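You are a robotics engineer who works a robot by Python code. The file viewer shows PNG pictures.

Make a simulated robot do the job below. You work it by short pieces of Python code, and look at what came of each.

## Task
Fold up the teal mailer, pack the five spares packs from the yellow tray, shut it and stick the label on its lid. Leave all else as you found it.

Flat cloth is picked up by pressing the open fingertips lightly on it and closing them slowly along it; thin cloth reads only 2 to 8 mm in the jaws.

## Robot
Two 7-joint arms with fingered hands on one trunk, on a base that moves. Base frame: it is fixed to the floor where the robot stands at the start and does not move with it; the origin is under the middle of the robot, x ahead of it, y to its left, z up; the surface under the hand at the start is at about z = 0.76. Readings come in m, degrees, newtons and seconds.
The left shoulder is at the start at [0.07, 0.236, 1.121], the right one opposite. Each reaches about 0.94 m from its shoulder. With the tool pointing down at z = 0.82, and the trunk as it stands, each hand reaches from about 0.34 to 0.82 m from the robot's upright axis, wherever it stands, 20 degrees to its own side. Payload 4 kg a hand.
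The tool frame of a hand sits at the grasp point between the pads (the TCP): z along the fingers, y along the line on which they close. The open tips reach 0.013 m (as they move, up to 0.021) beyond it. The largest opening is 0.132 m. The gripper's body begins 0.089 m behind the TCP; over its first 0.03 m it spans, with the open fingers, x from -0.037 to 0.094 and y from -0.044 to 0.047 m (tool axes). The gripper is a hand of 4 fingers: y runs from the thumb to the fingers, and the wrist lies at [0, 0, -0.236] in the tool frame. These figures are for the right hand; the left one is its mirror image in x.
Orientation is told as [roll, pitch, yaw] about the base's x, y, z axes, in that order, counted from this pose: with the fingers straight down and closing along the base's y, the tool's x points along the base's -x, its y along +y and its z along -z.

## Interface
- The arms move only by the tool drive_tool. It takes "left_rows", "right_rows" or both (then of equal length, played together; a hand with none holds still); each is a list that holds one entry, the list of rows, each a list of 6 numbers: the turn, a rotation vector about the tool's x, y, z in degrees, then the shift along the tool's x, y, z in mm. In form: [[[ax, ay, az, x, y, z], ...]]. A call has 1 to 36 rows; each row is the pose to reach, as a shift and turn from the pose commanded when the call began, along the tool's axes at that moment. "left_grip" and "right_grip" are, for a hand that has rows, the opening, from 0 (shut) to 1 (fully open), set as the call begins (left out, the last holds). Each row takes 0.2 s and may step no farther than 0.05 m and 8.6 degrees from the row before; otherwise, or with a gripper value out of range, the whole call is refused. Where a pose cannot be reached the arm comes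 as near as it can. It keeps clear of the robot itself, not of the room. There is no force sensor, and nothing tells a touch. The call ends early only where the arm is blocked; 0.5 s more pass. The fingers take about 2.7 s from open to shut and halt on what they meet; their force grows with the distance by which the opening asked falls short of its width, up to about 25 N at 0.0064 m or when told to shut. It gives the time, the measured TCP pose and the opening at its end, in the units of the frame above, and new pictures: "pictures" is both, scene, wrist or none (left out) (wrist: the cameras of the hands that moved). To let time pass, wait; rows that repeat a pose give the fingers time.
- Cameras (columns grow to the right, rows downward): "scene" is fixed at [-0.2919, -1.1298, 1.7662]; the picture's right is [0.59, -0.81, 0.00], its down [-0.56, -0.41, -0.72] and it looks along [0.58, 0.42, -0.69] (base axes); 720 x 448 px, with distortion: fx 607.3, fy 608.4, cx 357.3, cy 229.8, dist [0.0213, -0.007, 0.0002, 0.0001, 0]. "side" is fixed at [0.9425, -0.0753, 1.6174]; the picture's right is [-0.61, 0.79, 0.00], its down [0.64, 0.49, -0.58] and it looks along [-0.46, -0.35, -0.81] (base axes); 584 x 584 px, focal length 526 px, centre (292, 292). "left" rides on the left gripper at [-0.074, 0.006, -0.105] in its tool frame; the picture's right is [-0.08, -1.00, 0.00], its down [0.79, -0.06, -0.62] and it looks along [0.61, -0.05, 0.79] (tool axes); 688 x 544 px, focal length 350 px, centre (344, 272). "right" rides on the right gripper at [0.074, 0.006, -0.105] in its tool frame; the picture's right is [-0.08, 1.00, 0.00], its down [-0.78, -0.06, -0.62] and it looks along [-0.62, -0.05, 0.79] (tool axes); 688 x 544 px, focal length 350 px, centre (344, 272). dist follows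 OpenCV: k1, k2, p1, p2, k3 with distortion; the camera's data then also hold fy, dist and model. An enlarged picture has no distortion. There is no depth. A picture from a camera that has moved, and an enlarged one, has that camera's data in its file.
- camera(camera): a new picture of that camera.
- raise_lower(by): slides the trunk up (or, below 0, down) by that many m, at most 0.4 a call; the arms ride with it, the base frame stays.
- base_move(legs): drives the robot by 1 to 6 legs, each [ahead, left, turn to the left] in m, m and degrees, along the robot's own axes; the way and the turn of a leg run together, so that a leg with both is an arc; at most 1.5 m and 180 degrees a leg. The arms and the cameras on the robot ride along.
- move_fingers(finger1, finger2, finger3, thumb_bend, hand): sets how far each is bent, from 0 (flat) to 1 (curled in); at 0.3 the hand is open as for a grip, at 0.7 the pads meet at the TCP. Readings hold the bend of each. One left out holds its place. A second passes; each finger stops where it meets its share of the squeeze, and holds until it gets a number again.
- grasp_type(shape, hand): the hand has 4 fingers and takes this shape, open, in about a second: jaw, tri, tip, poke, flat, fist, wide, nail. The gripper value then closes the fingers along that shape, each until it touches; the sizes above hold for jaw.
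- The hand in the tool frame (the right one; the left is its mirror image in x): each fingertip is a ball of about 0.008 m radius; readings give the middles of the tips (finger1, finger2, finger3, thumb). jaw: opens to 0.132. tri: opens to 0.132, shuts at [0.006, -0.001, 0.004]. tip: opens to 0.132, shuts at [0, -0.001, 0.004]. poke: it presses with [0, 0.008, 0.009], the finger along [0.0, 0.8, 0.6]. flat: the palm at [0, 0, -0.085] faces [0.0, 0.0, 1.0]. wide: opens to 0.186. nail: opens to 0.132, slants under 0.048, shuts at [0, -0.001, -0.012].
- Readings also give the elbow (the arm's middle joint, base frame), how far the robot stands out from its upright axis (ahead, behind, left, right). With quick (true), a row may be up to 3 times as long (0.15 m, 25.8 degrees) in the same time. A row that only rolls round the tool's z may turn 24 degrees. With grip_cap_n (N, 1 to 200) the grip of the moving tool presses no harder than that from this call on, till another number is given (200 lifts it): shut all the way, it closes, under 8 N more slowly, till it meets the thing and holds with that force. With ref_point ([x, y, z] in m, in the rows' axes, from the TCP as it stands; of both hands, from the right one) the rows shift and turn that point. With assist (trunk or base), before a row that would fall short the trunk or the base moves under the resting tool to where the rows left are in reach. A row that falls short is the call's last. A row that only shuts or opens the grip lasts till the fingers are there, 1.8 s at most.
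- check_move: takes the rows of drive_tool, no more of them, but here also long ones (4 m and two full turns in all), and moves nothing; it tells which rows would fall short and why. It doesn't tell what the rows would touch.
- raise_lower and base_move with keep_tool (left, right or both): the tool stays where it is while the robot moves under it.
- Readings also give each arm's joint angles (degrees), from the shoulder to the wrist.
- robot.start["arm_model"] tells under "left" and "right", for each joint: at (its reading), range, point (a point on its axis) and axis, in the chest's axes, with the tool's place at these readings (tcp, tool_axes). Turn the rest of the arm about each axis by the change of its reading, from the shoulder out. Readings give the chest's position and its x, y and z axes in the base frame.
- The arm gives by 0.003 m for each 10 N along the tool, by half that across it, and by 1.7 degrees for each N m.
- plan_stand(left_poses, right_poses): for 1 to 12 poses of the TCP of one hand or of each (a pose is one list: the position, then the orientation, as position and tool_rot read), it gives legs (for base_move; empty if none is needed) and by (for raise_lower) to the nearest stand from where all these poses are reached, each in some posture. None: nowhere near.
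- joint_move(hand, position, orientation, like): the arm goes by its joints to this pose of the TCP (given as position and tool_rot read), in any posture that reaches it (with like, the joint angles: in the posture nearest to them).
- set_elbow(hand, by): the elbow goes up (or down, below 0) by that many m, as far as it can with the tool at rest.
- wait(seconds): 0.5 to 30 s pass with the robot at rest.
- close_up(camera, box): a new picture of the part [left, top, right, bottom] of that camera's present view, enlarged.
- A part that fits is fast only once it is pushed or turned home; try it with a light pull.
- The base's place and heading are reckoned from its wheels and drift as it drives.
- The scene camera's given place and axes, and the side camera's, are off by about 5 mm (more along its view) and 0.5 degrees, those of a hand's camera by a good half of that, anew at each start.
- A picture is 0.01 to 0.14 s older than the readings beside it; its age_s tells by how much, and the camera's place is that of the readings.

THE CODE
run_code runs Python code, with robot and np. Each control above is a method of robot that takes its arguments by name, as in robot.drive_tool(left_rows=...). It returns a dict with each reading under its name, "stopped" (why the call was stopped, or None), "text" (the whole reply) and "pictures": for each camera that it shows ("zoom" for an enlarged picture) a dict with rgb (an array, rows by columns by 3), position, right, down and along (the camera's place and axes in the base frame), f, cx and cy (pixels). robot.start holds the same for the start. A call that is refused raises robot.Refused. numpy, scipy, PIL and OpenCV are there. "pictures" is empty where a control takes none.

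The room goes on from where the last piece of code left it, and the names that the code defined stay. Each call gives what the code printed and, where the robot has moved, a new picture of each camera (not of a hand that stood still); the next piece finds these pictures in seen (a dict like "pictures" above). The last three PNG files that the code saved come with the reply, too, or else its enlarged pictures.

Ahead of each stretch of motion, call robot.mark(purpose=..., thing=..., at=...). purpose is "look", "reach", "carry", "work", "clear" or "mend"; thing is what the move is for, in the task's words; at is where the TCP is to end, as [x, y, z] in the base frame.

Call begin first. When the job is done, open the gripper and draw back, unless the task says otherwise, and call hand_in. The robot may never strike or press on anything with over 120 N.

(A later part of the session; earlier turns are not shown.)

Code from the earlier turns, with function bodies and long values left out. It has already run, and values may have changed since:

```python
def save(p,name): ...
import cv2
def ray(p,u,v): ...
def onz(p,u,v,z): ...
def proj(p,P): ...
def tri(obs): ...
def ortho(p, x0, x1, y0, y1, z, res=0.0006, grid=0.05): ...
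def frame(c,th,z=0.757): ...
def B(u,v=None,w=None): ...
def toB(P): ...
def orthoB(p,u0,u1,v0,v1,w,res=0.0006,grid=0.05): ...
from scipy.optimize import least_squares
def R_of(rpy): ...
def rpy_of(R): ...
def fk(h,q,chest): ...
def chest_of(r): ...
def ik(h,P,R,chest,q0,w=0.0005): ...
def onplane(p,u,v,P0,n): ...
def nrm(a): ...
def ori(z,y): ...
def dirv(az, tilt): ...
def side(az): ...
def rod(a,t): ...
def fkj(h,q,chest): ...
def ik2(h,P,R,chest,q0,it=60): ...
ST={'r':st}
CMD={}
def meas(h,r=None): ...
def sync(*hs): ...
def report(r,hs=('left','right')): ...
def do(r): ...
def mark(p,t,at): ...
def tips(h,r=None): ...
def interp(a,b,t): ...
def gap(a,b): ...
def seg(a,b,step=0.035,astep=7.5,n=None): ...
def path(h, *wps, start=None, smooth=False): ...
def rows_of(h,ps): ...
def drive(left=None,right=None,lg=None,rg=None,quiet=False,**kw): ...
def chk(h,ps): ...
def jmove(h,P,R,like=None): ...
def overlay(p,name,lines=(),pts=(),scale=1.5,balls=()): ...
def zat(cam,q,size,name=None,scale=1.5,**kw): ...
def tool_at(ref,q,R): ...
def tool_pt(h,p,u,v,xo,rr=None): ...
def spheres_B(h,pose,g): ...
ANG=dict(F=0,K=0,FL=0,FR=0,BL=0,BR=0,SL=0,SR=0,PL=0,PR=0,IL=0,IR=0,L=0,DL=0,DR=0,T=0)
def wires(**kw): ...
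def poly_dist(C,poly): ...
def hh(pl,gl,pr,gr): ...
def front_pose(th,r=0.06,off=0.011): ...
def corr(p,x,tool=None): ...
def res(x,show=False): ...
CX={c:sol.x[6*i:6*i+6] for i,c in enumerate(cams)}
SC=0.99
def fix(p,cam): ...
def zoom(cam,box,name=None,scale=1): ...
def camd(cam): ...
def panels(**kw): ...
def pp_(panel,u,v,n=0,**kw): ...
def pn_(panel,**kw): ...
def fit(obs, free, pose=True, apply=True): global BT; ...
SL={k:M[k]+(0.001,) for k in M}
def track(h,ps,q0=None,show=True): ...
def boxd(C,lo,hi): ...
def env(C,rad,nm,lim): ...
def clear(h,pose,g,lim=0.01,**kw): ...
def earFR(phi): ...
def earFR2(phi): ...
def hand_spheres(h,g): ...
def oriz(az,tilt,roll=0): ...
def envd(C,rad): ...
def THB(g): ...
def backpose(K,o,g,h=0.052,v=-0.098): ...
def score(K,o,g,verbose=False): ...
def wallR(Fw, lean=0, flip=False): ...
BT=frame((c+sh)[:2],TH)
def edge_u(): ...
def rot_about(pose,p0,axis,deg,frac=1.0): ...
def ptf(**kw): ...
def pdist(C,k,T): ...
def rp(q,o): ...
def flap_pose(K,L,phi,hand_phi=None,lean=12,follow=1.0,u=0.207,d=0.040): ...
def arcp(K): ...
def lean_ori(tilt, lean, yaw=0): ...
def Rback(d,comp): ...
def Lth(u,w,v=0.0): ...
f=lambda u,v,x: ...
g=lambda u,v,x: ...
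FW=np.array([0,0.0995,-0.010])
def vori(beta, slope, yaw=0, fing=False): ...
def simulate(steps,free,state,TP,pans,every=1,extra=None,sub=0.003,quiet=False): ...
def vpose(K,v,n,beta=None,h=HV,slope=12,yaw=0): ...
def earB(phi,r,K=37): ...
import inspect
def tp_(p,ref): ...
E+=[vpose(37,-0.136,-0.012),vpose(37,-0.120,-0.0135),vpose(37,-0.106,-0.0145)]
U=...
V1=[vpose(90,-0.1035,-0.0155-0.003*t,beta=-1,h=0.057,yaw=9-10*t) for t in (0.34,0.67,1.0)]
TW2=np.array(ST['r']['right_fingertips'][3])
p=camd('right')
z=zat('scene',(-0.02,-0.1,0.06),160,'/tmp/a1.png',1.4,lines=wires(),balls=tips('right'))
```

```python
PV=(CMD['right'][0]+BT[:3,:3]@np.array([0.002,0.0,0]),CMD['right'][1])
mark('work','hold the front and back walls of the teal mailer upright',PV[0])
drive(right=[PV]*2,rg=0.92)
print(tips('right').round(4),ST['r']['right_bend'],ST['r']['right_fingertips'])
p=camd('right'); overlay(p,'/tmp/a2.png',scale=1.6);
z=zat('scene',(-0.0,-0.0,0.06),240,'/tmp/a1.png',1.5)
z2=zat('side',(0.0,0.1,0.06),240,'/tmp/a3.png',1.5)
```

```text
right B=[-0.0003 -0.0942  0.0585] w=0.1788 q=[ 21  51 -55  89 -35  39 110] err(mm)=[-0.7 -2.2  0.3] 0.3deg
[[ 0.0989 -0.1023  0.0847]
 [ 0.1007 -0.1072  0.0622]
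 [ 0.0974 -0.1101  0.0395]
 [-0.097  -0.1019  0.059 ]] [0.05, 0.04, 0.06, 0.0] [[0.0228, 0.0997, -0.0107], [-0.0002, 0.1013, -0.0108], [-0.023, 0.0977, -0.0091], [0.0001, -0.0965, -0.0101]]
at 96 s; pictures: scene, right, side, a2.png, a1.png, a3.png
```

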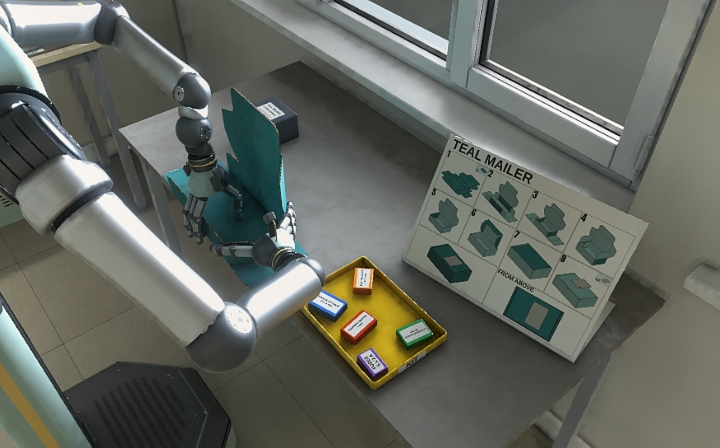

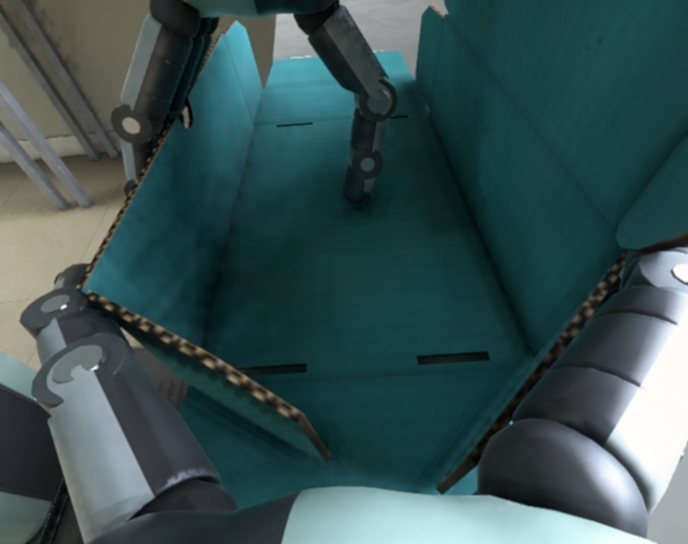

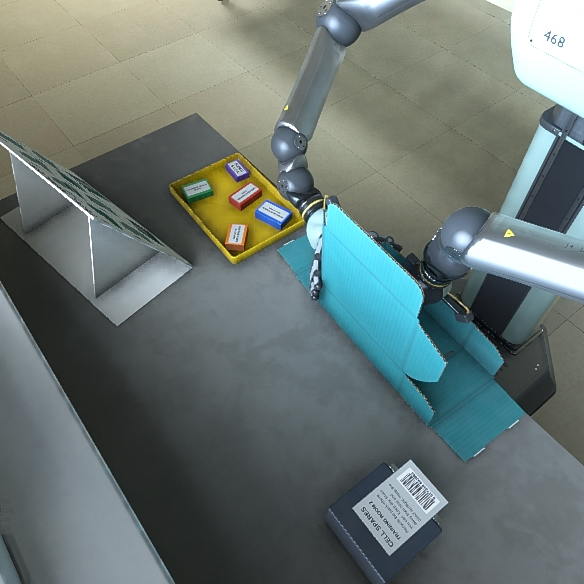

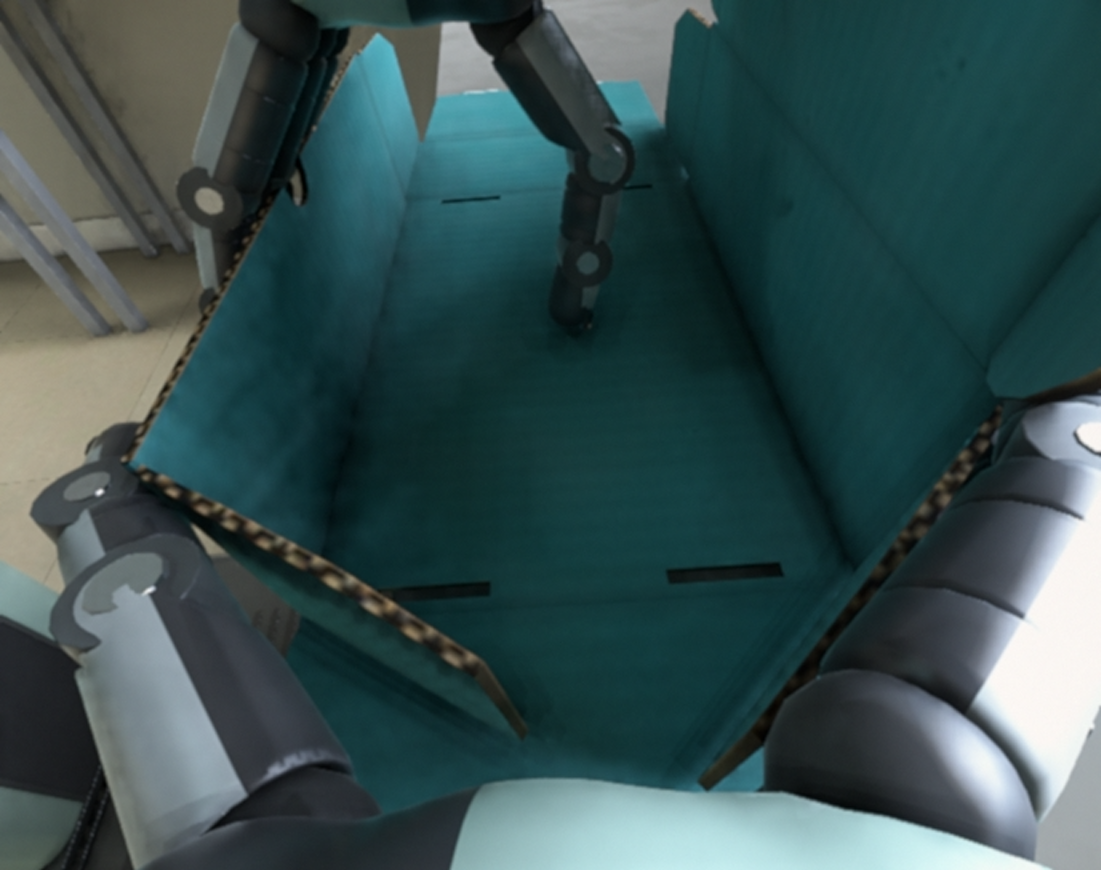

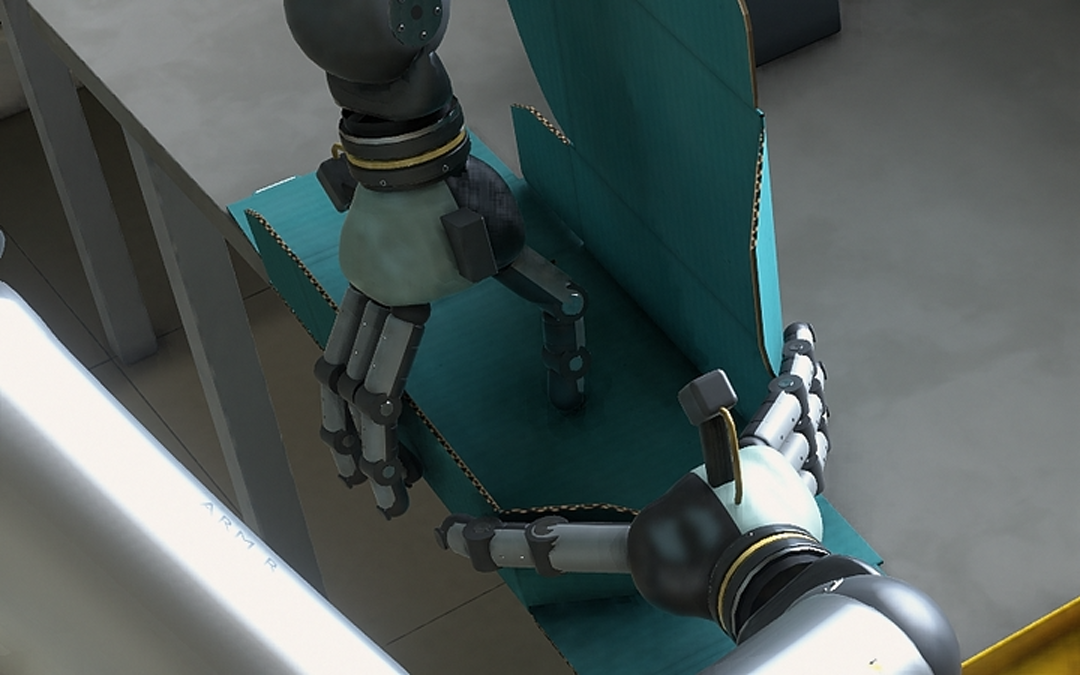

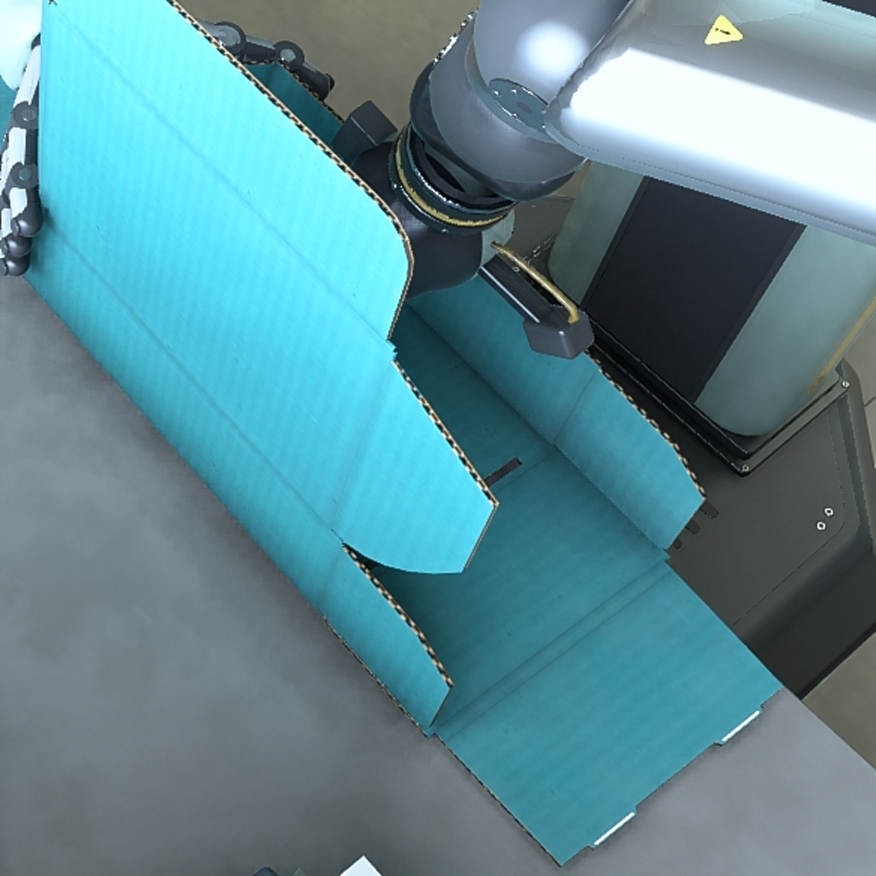

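```python
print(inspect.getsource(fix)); print(SL, CX if 'CX' in globals() else None)
obs=[(z,1.5,'FL',(-0.137,0.194),(247,212)),(z,1.5,'BL',(0.137,0.194),(513,105)),(z,1.5,'F',(-0.154,-0.119),(499,512)),(z,1.5,'IL',(-0.074,0.275),(227,208)),(z,1.5,'SR',(-0.081,-0.1215),(528,607)),(z,1.5,'SR',(0.081,-0.196),(884,560)),(z,1.5,'L',(0.309,-0.111),(762,112)),
(z2,1.5,'IL',(0.074,0.275),(562,866)),(z2,1.5,'IL',(-0.074,0.275),(782,686)),(z2,1.5,'FL',(-0.137,0.194),(706,498)),(z2,1.5,'FL',(-0.084,0.194),(667,548)),(z2,1.5,'BL',(0.137,0.194),(452,686)),(z2,1.5,'K',(0.154,0.119),(344,545)),(z2,1.5,'L',(0.309,0.111),(395,348)),(z2,1.5,'DL',(0.28,0.175),(497,503))]
fit(obs,['F','K','L','FL','BL','DL'])
obsR=[('F',(-0.154,-0.119),(127,462)),('K',(0.154,-0.119),(1000,400)),('FR',(-0.084,-0.194),(523,737)),('BR',(0.084,-0.194),(702,788)),('FL',(-0.137,0.194),(378,33)),('BL',(0.137,0.194),(690,9)),('IL',(0.074,0.275),(639,82))]
for pan,m,px in obsR: print(pan,(proj(p,B(pp_(pan,*m)))*1.6).round(),px)
for px in [(668,576),(782,570),(490,589),(442,201),(500,198)]:
    print(toB(onz(p,np.array(px)/1.6,0.757+0.006)).round(4))
```

```text
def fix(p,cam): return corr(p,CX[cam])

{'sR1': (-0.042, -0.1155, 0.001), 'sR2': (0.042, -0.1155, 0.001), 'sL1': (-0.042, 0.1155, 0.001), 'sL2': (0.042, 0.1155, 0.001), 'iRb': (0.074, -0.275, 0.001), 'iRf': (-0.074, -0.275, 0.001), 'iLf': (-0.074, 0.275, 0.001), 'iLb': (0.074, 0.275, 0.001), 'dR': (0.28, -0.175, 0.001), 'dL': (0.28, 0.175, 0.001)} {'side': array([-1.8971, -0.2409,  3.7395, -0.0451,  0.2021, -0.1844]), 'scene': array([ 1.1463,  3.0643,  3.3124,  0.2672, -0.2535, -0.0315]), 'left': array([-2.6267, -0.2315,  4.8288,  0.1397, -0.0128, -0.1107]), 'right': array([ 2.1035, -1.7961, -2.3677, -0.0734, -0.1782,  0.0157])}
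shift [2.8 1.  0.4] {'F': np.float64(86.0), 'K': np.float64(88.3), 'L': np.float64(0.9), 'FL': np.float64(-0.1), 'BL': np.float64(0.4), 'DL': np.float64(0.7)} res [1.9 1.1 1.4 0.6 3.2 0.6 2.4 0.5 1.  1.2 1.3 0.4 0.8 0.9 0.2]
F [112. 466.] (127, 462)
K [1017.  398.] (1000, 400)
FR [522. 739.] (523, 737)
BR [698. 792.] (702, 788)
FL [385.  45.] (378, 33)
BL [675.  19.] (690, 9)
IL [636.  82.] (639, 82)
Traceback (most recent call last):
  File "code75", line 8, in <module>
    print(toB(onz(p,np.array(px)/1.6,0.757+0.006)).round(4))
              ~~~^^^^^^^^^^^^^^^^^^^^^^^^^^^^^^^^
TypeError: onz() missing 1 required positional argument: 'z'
at 96 s; pictures: none, as the robot has not moved
```

```python
r=robot.camera(camera='right'); print(r['text'][:1500])
```

```text
taken
at 96 s; pictures: none, as the robot has not moved
```

```python
print(edge_u())
def lori(slope,yaw=0):
    s=np.radians(slope); return BT[:3,:3]@rod(np.array([0,0,1.]),np.radians(yaw))@BT[:3,:3].T@ori([0,-np.cos(s),-np.sin(s)],[-1,0,0])
def lpose(v,w=0.04,u=0,slope=38,yaw=0):
    R=lori(slope,yaw); return (tool_at((0,0,0.003),(u,v,w),R),R)
st1=dict(ANG); st1.update(F=89,K=89)
for name,sched in (('nominal',[(0.215,1.44),(0.19,1.44),(0.165,1.44),(0.155,1.3),(0.152,1.1),(0.150,0.9),(0.147,0.7),(0.14,0.5),(0.13,0.35),(0.12,0.25),(0.113,0.22)]),):
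    print(name); steps=[{'left':(lpose(v),min(g,1.4))} for v,g in sched]
    simulate(steps,['FL','BL','DL'],st1,{},['FL','BL','DL','F','K','L','SL','IL'])
track('left',path('left',lpose(0.215,0.12),lpose(0.215),lpose(0.113)));
```

```text
-0.06140593727749959
nominal
0 FL=-0 BL=0 DL=0 [0. 0. 0.]  
1 FL=-0 BL=0 DL=0 [0. 0. 0.]  
2 FL=4 BL=7 DL=0 [-0.4 -0.2 -0.1] BL<l:th.1.75 0.4 
3 FL=13 BL=15 DL=0 [-0.1 -0.6 -0.5] FL<l:f2.1.50 0.7, BL<l:th.1.50 0.9 
4 FL=25 BL=24 DL=0 [ 0.8 -1.5 -0.8] FL<l:f3.1.75 2.0, BL<l:th.1.25 1.2 
5 FL=60 BL=33 DL=0 [ 0.7 -6.6  0.1] FL<l:f3.3.00 5.9, BL<l:th.3.00 2.7 
6 FL=79 BL=53 DL=0 [-0.9 -6.9  0. ] FL<l:f3.3.00 4.7, BL<l:th.3.00 3.0 
7 FL=93 BL=71 DL=0 [-1.1 -6.5  0. ] FL<l:f3.3.00 3.7, BL<l:th.3.00 3.0 
8 FL=104 BL=87 DL=0 [-1. -6. -0.] FL<l:f3.3.00 3.2, BL<l:th.3.00 2.9 
9 FL=112 BL=98 DL=0 [-0.7 -5.4 -0. ] FL<l:f3.3.00 2.9, BL<l:th.3.00 2.8 
10 FL=118 BL=105 DL=0 [-0.6 -5.2 -0. ] FL<l:f3.3.00 2.8, BL<l:th.3.00 2.8 
left max err 0.0 min margin 27 end q [ 50.  55. -83.  95. -39.  22. -60.] elbow [-0.22  0.49  0.37]
at 96 s; pictures: none, as the robot has not moved
```

```python
Pl,Rl=CMD['left']; up=-Rl[:,2]
rel=[(Pl+up*d,Rl) for d in (0.004,0.009,0.022,0.045,0.07)]
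Lh1=lpose(0.225,0.10,u=-0.03,yaw=5)
mid=interp((Pl+up*0.105+BT[:3,:3]@np.array([0,0.02,0]),Rl),Lh1,0.0)
mid2=(B(-0.045,0.13,0.135),interp((Pl,Rl),Lh1,0.55)[1])
Lw=rel+path('left',(mid[0],interp((Pl,Rl),Lh1,0.1)[1]),mid2,Lh1,start=rel[-1],smooth=True)
for p_ in Lw: print(toB(p_[0]).round(3),clear('left',p_,0.9,0.012))
chk('left',Lw)
```

```text
[-0.041  0.001  0.022] floor:th.3.00 -1, F:f1.0.75 -9, table:th.3.00 1
[-0.04   0.002  0.026] floor:th.3.00 3, F:f1.0.75 -7, table:th.3.00 5
[-0.04   0.006  0.039] F:f1.1.00 -1
[-0.039  0.011  0.061] F:f3.2.25 6
[-0.037  0.018  0.085] 
[-0.036  0.032  0.102] 
[-0.037  0.05   0.116] 
[-0.039  0.074  0.125] 
[-0.042  0.102  0.13 ] 
[-0.043  0.131  0.131] 
[-0.04   0.162  0.124] 
[-0.035  0.195  0.113] 
[-0.03   0.227  0.102] 
every row is in reach
left fingertips at the last pose, as now bent (base frame): [[0.378, -0.007, 0.837], [0.394, -0.024, 0.856], [0.37, -0.034, 0.873], [0.486, -0.044, 0.856]]
at 96 s; pictures: scene, side
```

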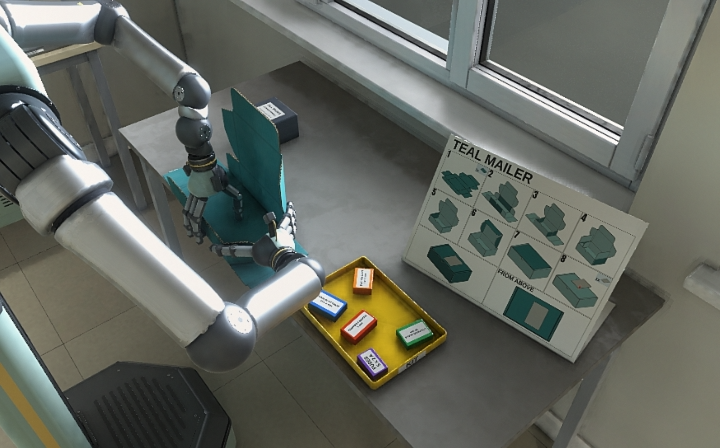

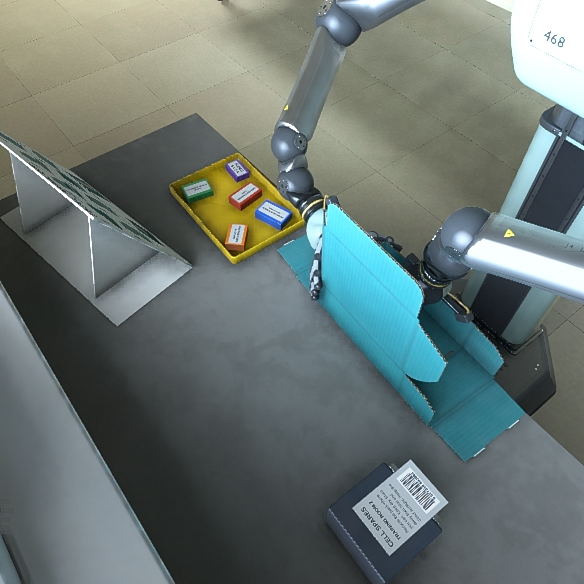

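```python
du=BT[:3,:3]@np.array([-1.,0,0])
Lw=[(P+du*s,R) for (P,R),s in zip(Lw,[0,0.002,0.005,0.007,0.007,0.005,0.003,0.001,0,0,0,0,0])]
mark('reach','left ears of the teal mailer',Lw[-1][0])
drive(left=Lw,lg=1.0,grip_cap_n=200)
report(ST['r'],('right',)); print(tips('right').round(4),ST['r']['right_bend'])
p=camd('right'); overlay(p,'/tmp/a2.png',lines=wires(),scale=1.5);
z=zat('scene',(-0.0,-0.0,0.06),240,'/tmp/a1.png',1.5,lines=wires())
```

```text
left B=[-0.0312  0.2275  0.103 ] w=0.1316 q=[ 63  76 -94 106 -35  30 -56] err(mm)=[-1.   0.2  1.2] 0.1deg
right B=[-0.0038 -0.0925  0.0572] w=0.1727 q=[ 22  51 -56  89 -36  39 110] err(mm)=[-0.7  0.5 -1. ] 0.4deg
[[ 0.0901 -0.0981  0.0821]
 [ 0.0903 -0.1026  0.0602]
 [ 0.0908 -0.1062  0.0372]
 [-0.0981 -0.0989  0.0577]] [0.1, 0.09, 0.11, 0.0]
at 100 s; pictures: scene, right, left, side, a2.png, a1.png
```

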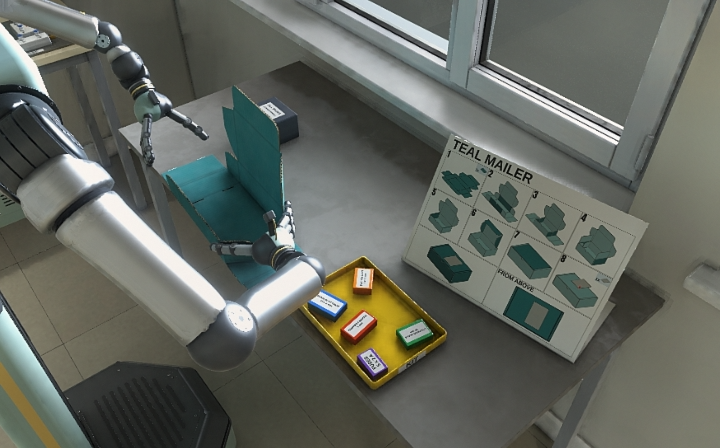

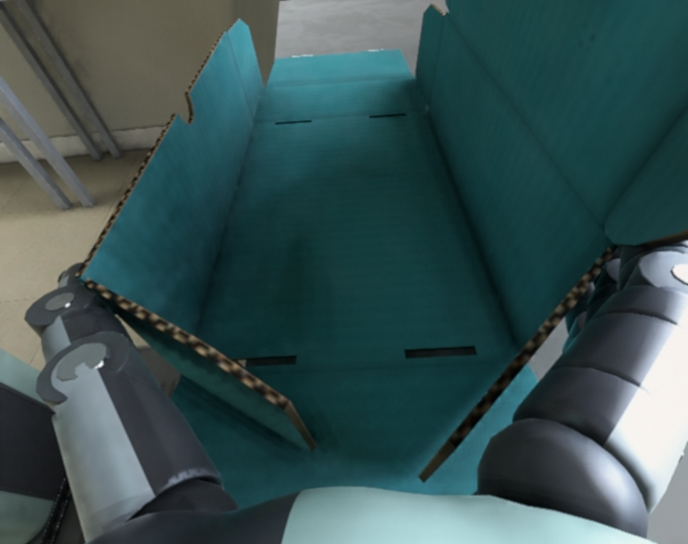

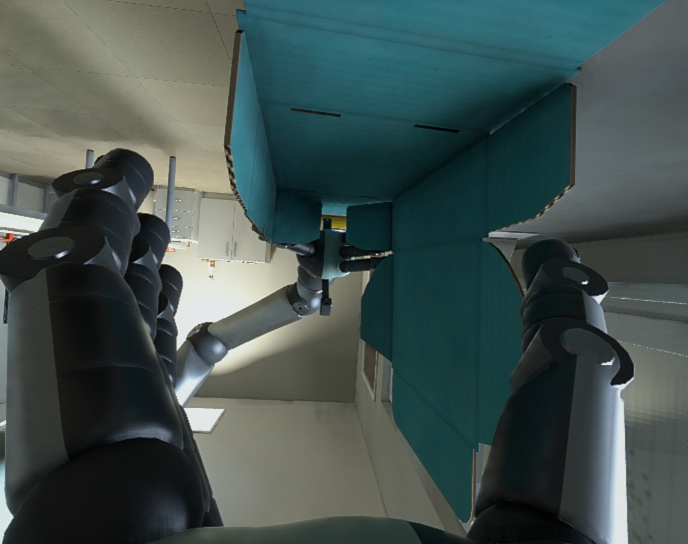

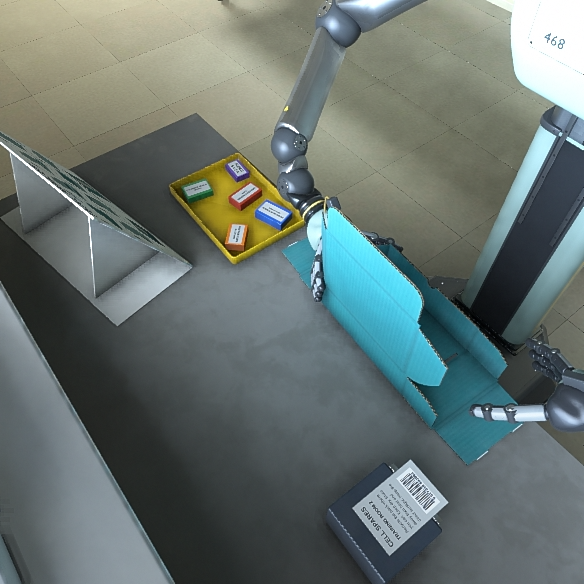

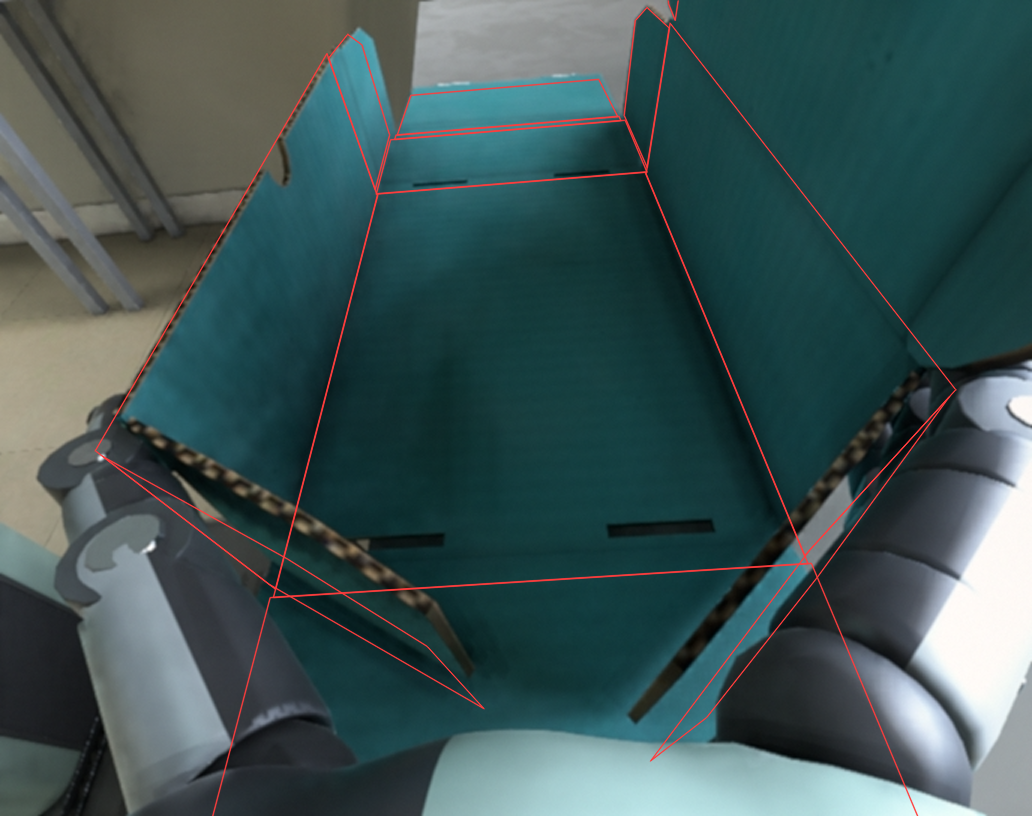

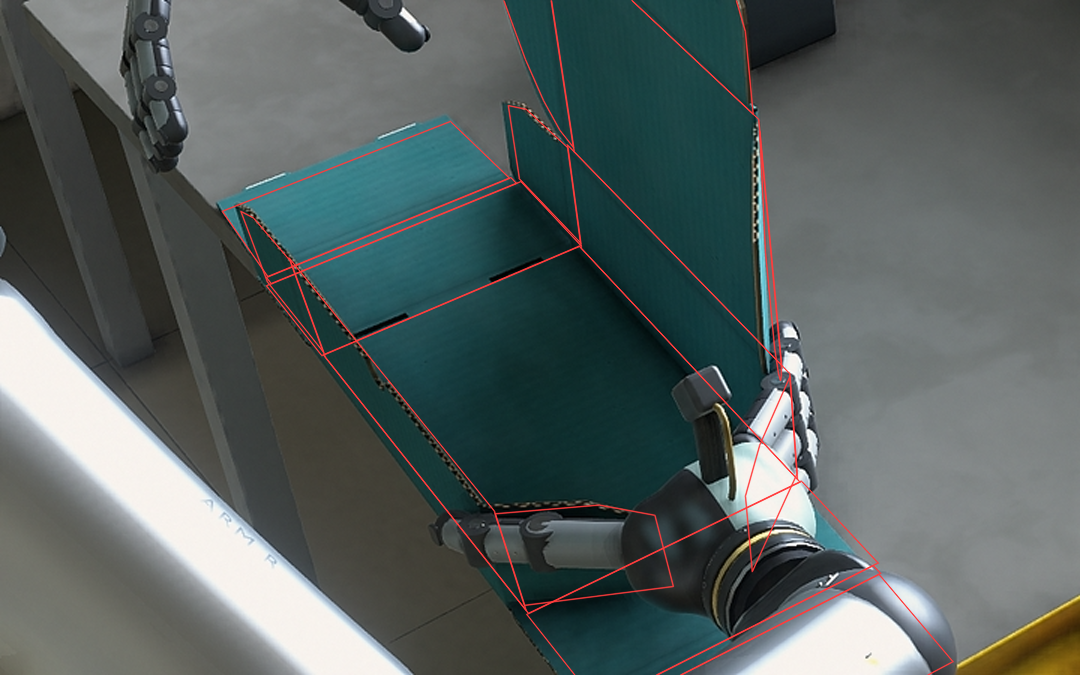

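```python
from scipy.ndimage import map_coordinates
def tealmap(rgb):
    a=cv2.GaussianBlur(np.asarray(rgb,np.float32),(0,0),0.8); gb=(a[...,1]+a[...,2])/2
    return np.clip(((gb-a[...,0])/(gb+12)-0.15)/0.25,0,1)
def pose_pts(Q,x): return Q@rod(np.array([0,0,1.]),np.radians(x[2])).T+[x[0]/1000,x[1]/1000,0]
def autofit(pics,free,pose=True,apply=True,rng=(0.010,0.005,0.003),show=None,skip=()):
    global BT
    x=np.r_[0.,0,0,[ANG[k] for k in free]]; x0=x.copy(); tm=[tealmap(p['rgb']) for p in pics]
    for rg_ in rng:
        pn=panels(**dict(zip(free,x[3:]))); S_=[]
        for ip,p in enumerate(pics):
            H,W=tm[ip].shape; mask=np.zeros((H,W),np.uint8); uvs={}
            for k,v in pn.items():
                P=B(pose_pts(v,x))
                if ((P-p['position'])@p['along']).min()<0.02: continue
                uvs[k]=proj(p,P); cv2.fillPoly(mask,[np.round(np.clip(uvs[k]-0.5,-2e4,2e4)*8).astype(np.int32)],1,cv2.LINE_8,3)
            for k,uv in uvs.items():
                if k in skip: continue
                n=len(uv)
                for i in range(n):
                    a,b=pn[k][i],pn[k][(i+1)%n]; m=int(np.linalg.norm(a-b)/0.008); d=uv[(i+1)%n]-uv[i]
                    if m<1 or np.linalg.norm(d)<4: continue
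                    nn=np.array([d[1],-d[0]])/np.linalg.norm(d)
                    for t in (np.arange(m)+0.5)/m:
                        P=B(pose_pts(a+(b-a)*t,x)); c=proj(p,P); sc=p['f']/((P-p['position'])@p['along']); N=int(rg_*sc)+4
                        if not(N<c[0]<W-N-1 and N<c[1]<H-N-1): continue
                        mi=[mask[int(c[1]+s*nn[1]),int(c[0]+s*nn[0])] for s in(-N,-2.5,2.5,N)]
                        if mi==[1,1,0,0]: o=nn
                        elif mi==[0,0,1,1]: o=-nn
                        else: continue
                        s=np.arange(-N,N+0.1,0.5); pr=map_coordinates(tm[ip],[c[1]-0.5+s*o[1],c[0]-0.5+s*o[0]],order=1)
                        if pr[:3].mean()<0.7 or pr[-3:].mean()>0.3: continue
                        j=np.nonzero((pr[:-1]>=0.5)&(pr[1:]<0.5))[0]
                        if len(j)!=1: continue
                        j=j[0]; S_.append((ip,k,i,t,c+o*(s[j]+0.5*(pr[j]-0.5)/(pr[j]-pr[j+1])),o,sc))
        ipA=np.array([s[0] for s in S_]); T_=np.array([s[4] for s in S_]); O_=np.array([s[5] for s in S_]); sc_=np.array([s[6] for s in S_])
        def rs(y):
            pn=panels(**dict(zip(free,y[3:]))); Q=B(pose_pts(np.array([pn[k][i]*(1-t)+pn[k][(i+1)%len(pn[k])]*t for _,k,i,t,*_r in S_]),y)); e=np.zeros(len(S_))
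            for ip,p in enumerate(pics):
                m=ipA==ip
                if m.any(): e[m]=((proj(p,Q[m])-T_[m])*O_[m]).sum(1)/sc_[m]*1000
            return np.r_[e,y[:3]*(0.02 if pose else 100),(y[3:]-x0[3:])*0.03]
        s=least_squares(rs,x,loss='soft_l1',f_scale=1.0); x=s.x
    e=s.fun[:len(S_)]
    print('shift',x[:3].round(1),{k:round(float(v),1) for k,v in zip(free,x[3:])},'n',[int((ipA==i).sum()) for i in range(len(pics))],'med err',[round(float(np.median(abs(e[ipA==i]))),1) if (ipA==i).any() else None for i in range(len(pics))])
    if apply:
        ANG.update({k:float(v) for k,v in zip(free,x[3:])})
        if pose: BT=frame(B(x[0]/1000,x[1]/1000,0)[:2],np.arctan2(BT[1,0],BT[0,0])+np.radians(x[2]))
    return S_,e
def shots(c=(0,0,0.07),hands=('left','right'),ssz=330,csz=330):
    o=[zat('scene',c,csz),zat('side',c,ssz)]
    return o+[camd(h) for h in hands]
PP=shots()
for sub in ([0,1],[2],[3],[0,1,2,3]):
    autofit([PP[i] for i in sub],['F','K','L','FR','BR'],apply=len(sub)==4)
for i,n in ((0,'a1'),(2,'a2'),(3,'a3')): overlay(PP[i],f'/tmp/{n}.png',lines=wires(),scale=1.4)
print(tips('right').round(4))
```

```text
shift [-3.3  7.8 -0.8] {'F': 88.9, 'K': 88.5, 'L': -1.5, 'FR': 56.4, 'BR': 49.1} n [185, 178] med err [0.7, 1.0]
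shift [-1.   2.3 -0.4] {'F': 86.6, 'K': 88.5, 'L': -0.6, 'FR': 56.3, 'BR': 53.1} n [157] med err [0.6]
shift [-2.4 10.4 -0.9] {'F': 90.5, 'K': 85.8, 'L': 0.9, 'FR': 60.5, 'BR': 49.0} n [109] med err [0.5]
shift [-3.2  8.1 -0.8] {'F': 89.3, 'K': 88.0, 'L': -0.5, 'FR': 58.8, 'BR': 50.0} n [186, 178, 156, 111] med err [0.8, 1.0, 1.3, 1.8]
[[ 0.0948 -0.1049  0.0821]
 [ 0.095  -0.1094  0.0602]
 [ 0.0956 -0.1129  0.0372]
 [-0.0934 -0.1083  0.0577]]
at 100 s; pictures: a1.png, a2.png, a3.png
```

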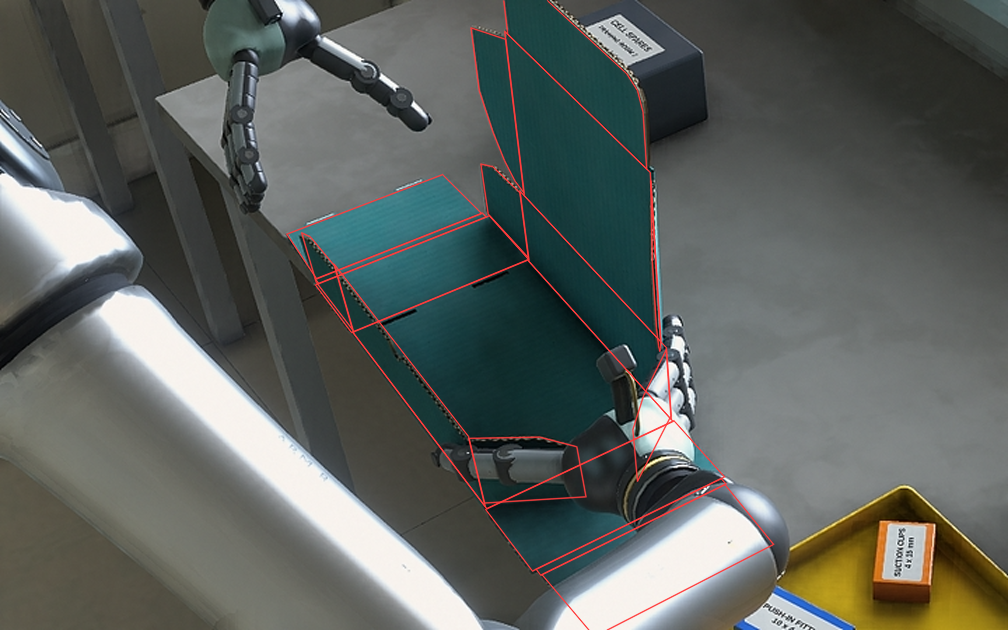

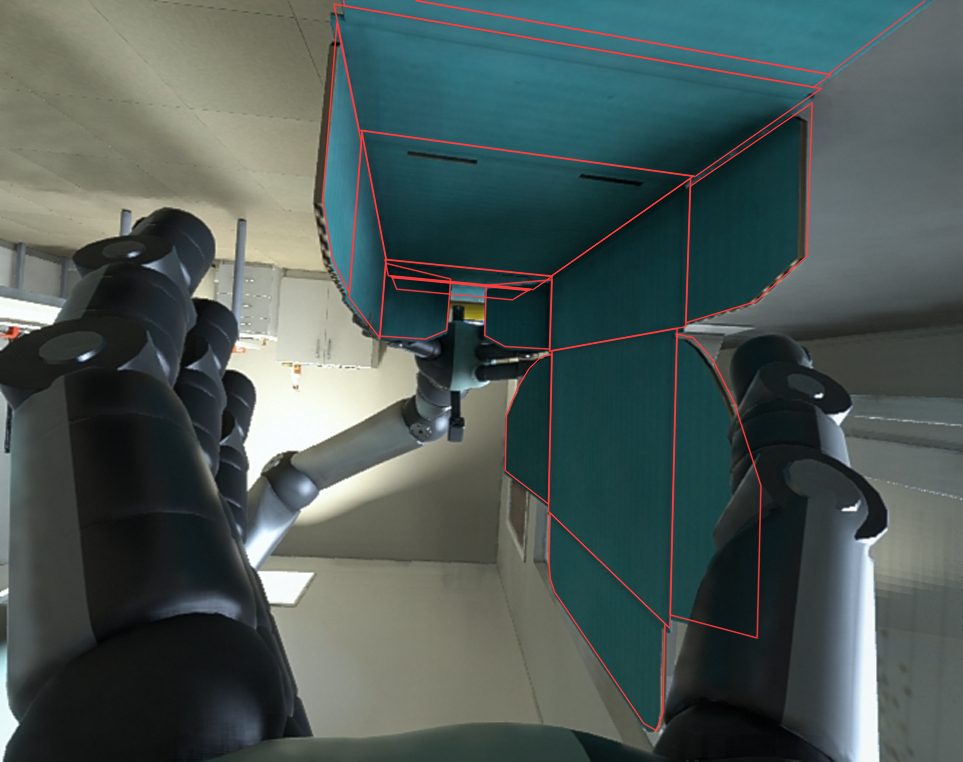

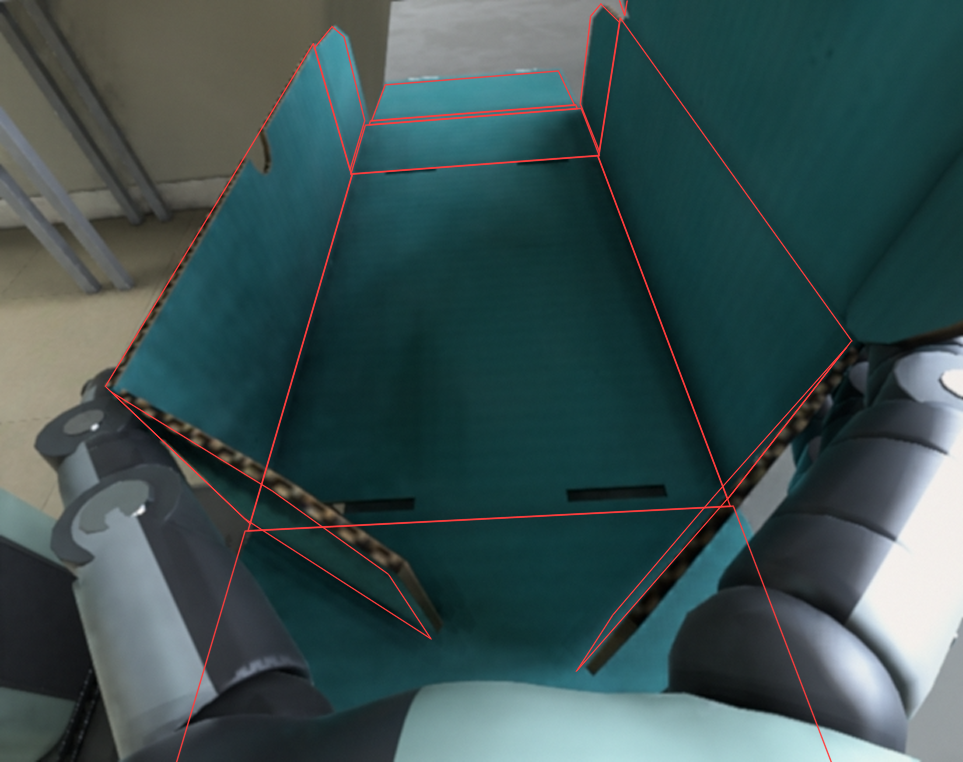

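```python
zl=zoom('left',[200,0,620,332],None); overlay(zl,'/tmp/a1.png',scale=1.6)
def ilpose(th,al,be=None,u=-0.052,v=0.252,yaw=30,n=0):
    be=al if be is None else be; kw=dict(SL=th,PL=al,IL=be); T=ptf(**kw)['IL'][0]
    R=BT[:3,:3]@T@BT[:3,:3].T@ori([np.cos(np.radians(yaw)),-np.sin(np.radians(yaw)),0],[0,0,1])
    return (tool_at((0,-0.001,0.004),pp_('IL',u/SC,v/SC,n,**kw),R),R)
BTs=BT.copy()
piv=B(0,-0.105,0); c=piv+rod(np.array([0,0,1.]),np.radians(6.5))@(B(0,0,0)-piv)
BT=frame(c[:2],np.arctan2(BT[1,0],BT[0,0])+np.radians(6.5)); BTn=BT.copy()
curl=[(0,0),(0,5),(0,10),(2,15),(6,19),(12,21),(20,22),(30,22),(40,22),(50,21),(60,20),(70,19),(80,18)]
for yaw in (15,30,45):
    ps=[ilpose(*c,yaw=yaw) for c in curl]; print(yaw)
    tr=track('left',path('left',lpose(0.2),ps[0])+ps); print([o[0].round() for o in tr[-13::4]])
    print([clear('left',p_,0.0,0.006,SL=c[0],PL=c[1],IL=c[1],FL=95,BL=95) for p_,c in list(zip(ps,curl))[::4]])
BT=BTs.copy()
```

```text
15
left max err 0.0 min margin 14 end q [ -31.   14.  -57.  125.   66.    1. -130.] elbow [-0.5   0.31  0.21]
[array([-30.,  40., -44.,  93.,  53.,  28.,  36.]), array([-30.,  49., -52., 114.,  57.,   6., -16.]), array([-30.,  38., -55., 129.,  64.,  -6., -80.]), array([ -31.,   14.,  -57.,  125.,   66.,    1., -130.])]
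['IL:th.3.00 -0', 'IL:f1.3.00 -0', 'IL:th.3.00 -0', 'IL:th.3.00 -0']
30
left max err 0.0 min margin 4 end q [ -33.    1.  -54.  130.   71.  -10. -147.] elbow [-0.52  0.23  0.21]
[array([-26.,  49., -46.,  91.,  45.,  36.,  41.]), array([-25.,  65., -56., 121.,  48.,  -3.,  -7.]), array([-25.,  42., -57., 139.,  67., -29., -86.]), array([ -33.,    1.,  -54.,  130.,   71.,  -10., -147.])]
['IL:th.3.00 -0, table:f3.3.00 4', 'IL:f1.3.00 -0', 'IL:th.3.00 -0', 'IL:th.3.00 -0']
45
left max err 11.0 min margin 0 end q [ -33.  -18.  -49.  131.   78.  -14. -167.] elbow [-0.51  0.12  0.23]
[array([-23.,  53., -43.,  87.,  31.,  48.,  41.]), array([-21.,  78., -53., 125.,  31.,  -5.,   6.]), array([-18.,  40., -55., 144.,  73., -55., -96.]), array([ -33.,  -18.,  -49.,  131.,   78.,  -14., -167.])]
['IL:th.3.00 -0, table:f3.3.00 2', 'IL:f1.3.00 -0', 'IL:th.3.00 -0', 'IL:f1.3.00 -0']
at 100 s; pictures: a1.png
```

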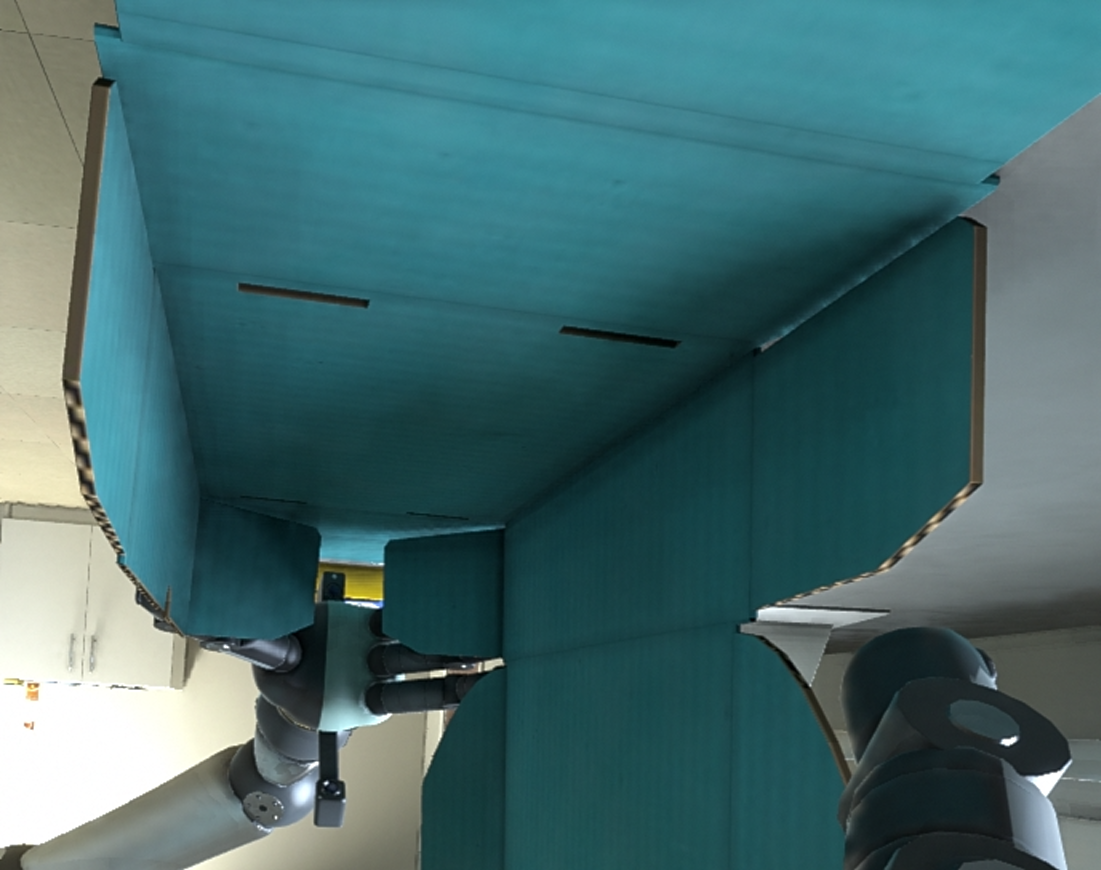

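```python
ob=[('floor',(-0.042,0.1155,0.001),(303.5,295.5)),('floor',(0.042,0.1155,0.001),(620,337)),('SL',(-0.081,0.196),(96,32)),('SL',(0.081,0.196),(998,181)),('K',(0.154,0.119),(748,622)),('BL',(0.137,0.194),(977,484)),('BL',(0.149,0.169),(885,568)),('FL',(-0.137,0.194),(71,380)),('K',(0.154,-0.119),(504,661)),('floor',(0.08,-0.1215,0.001),(505,526)),('floor',(-0.042,-0.1155,0.001),(274,499)),('floor',(0.042,-0.1155,0.001),(437,516)),('floor',(0.08,0.1215,0.001),(758,351))]
def rs(x):
    pc=corr(zl,x[:6]); o=[]
    for pan,m,px in ob:
        P=B(pp_(pan,*m,F=x[6],K=x[7])); o+=list((proj(pc,P)-np.array(px)/1.6)/pc['f']*((P-pc['position'])@pc['along'])*1000)
    return np.r_[o,x[:3]*0.02,x[3:6]*0.3]
s=least_squares(rs,np.r_[np.zeros(6),89,88]); print(s.x.round(2)); print(s.fun[:26].reshape(-1,2).round(1).T)
pc=corr(zl,s.x[:6])
for pan,px in (('BL',(978,224)),('BL',(958,217)),('BL',(760,349)),('FL',(102,80))):
    T=ptf(F=s.x[6],K=s.x[7])[pan]; o,d=ray(pc,px[0]/1.6,px[1]/1.6); o=toB(o); d=d@BT[:3,:3]; n=T[0][:,2]; t=((T[1]-o)@n)/(d@n); print(pan,px,(o+t*d).round(4))
print('cam at',toB(pc['position']).round(4),toB(zl['position']).round(4))
```

```text
[ 1.86 -0.11 -2.75  0.3  -0.07 -0.08 88.3  87.05]
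[[ 0.4 -0.3  0.3 -0.9  1.5 -0.9 -0.9 -0.1 -0.1 -0.2 -0.1 -0.1  1.4]
 [-0.6 -0.5 -0.5  0.2 -0.9  1.   1.   0.9  1.1 -0.3  0.2 -0.  -1.8]]
BL (978, 224) [0.079  0.1923 0.012 ]
BL (958, 217) [0.0789 0.1874 0.0081]
BL (760, 349) [0.0793 0.1187 0.0066]
FL (102, 80) [-0.0795  0.1914  0.0112]
cam at [-0.0503  0.3451  0.1115] [-0.0517  0.3421  0.1117]
at 100 s; pictures: none, as the robot has not moved
```

```python
CX['left']=CX['left']+s.x[:6]; ANG['F']=88.6; ANG['K']=87.5
def ilpose(th,al,be=None,u=-0.056,v=0.252,yaw=65,lead=0,n=0):
    be=al if be is None else be; kw=dict(SL=th,PL=al,IL=be); T=ptf(**kw)['IL'][0]
    R=BT[:3,:3]@T@rod(np.array([1.,0,0]),np.radians(lead))@BT[:3,:3].T@ori([np.cos(np.radians(yaw)),-np.sin(np.radians(yaw)),0],[0,0,1])
    return (tool_at((0,-0.001,0.004),pp_('IL',u/SC,v/SC,n,**kw),R),R)
BT=BTn.copy()
for yaw in (50,65,80):
  for lead in (0,15):
    ps=[ilpose(*c,yaw=yaw,lead=lead*(1-i/12)) for i,c in enumerate(curl)]; print('---',yaw,lead)
    tr=track('left',path('left',lpose(0.2),ps[0])+ps); print([o[0].round().astype(int).tolist() for o in tr[-13::4]])
    print([clear('left',p_,0.0,0.006,SL=c[0],PL=c[1],IL=c[1],FL=95,BL=95) for p_,c in list(zip(ps,curl))[::4]],'open:',clear('left',ps[0],0.35,0.01,FL=95,BL=95))
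BT=BTs.copy()
```

```text
--- 50 0
left max err 20.3 min margin 0 end q [ -31.  -23.  -49.  131.   83.  -14. -172.] elbow [-0.5   0.1   0.23]
[[-22, 55, -42, 86, 25, 52, 39], [-20, 81, -51, 125, 25, -4, 10], [-16, 36, -53, 144, 81, -63, -108], [-31, -23, -49, 131, 83, -14, -172]]
['IL:th.3.00 -0, table:f3.3.00 3', 'IL:f1.3.00 -0', 'IL:th.3.00 -0', 'IL:f3.3.00 -0'] open: 
--- 50 15
left max err 15.6 min margin 0 end q [ -31.  -23.  -49.  131.   83.  -14. -172.] elbow [-0.5   0.1   0.23]
[[-11, 67, -63, 96, 35, 34, 34], [-7, 82, -65, 130, 26, -17, 3], [-24, 13, -41, 144, 84, -58, -139], [-31, -23, -49, 131, 83, -14, -172]]
['IL:f1.3.00 -5, table:f3.3.00 6', 'IL:f1.3.00 -3', 'IL:f1.3.00 -2', 'IL:f3.3.00 -0'] open: 
--- 65 0
left max err 9.0 min margin 0 end q [ 109.  -18. -129.  127.  -78.   -7.  137.] elbow [-0.04  0.1   0.6 ]
[[-13, 56, -41, 79, -1, 63, 27], [-18, 85, -40, 123, 1, 2, 22], [67, 52, -95, 144, -84, -52, 94], [109, -18, -129, 127, -78, -7, 137]]
['IL:th.3.00 -0, table:f3.3.00 2', 'IL:f2.3.00 -0', 'IL:th.3.00 -0', 'IL:f3.3.00 -0'] open: 
--- 65 15
left max err 4.8 min margin 0 end q [ 109.  -18. -130.  127.  -78.   -7.  137.] elbow [-0.04  0.1   0.6 ]
[[-3, 70, -61, 92, 15, 44, 32], [4, 86, -60, 129, -4, -12, 21], [86, 38, -117, 144, -84, -49, 113], [109, -18, -130, 127, -78, -7, 137]]
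['IL:f1.3.00 -3, table:f3.3.00 4', 'IL:f1.3.00 -2', 'IL:f1.3.00 -1', 'IL:f3.3.00 -0'] open: 
--- 80 0
left max err 0.0 min margin 1 end q [ 108.   -7. -126.  120.  -76.    4.  121.] elbow [-0.02  0.16  0.6 ]
[[8, 56, -54, 68, -33, 73, 5], [-10, 79, -30, 117, -30, 12, 25], [68, 54, -86, 138, -83, -28, 84], [108, -7, -126, 120, -76, 4, 121]]
['IL:th.3.00 -0, table:box -7', 'IL:f2.3.00 -0', 'IL:th.3.00 -0', 'IL:th.3.00 -0'] open: table:box -7
--- 80 15
left max err 0.0 min margin 3 end q [ 108.   -7. -126.  120.  -76.    4.  121.] elbow [-0.02  0.16  0.6 ]
[[9, 68, -62, 85, -13, 54, 20], [17, 82, -56, 123, -32, -1, 30], [83, 47, -103, 138, -81, -27, 93], [108, -7, -126, 120, -76, 4, 121]]
['IL:f2.3.00 -1, table:f3.3.00 2', 'IL:f2.3.00 -1', 'IL:f2.3.00 -0', 'IL:th.3.00 -0'] open: table:palm 9
at 100 s; pictures: none, as the robot has not moved
```

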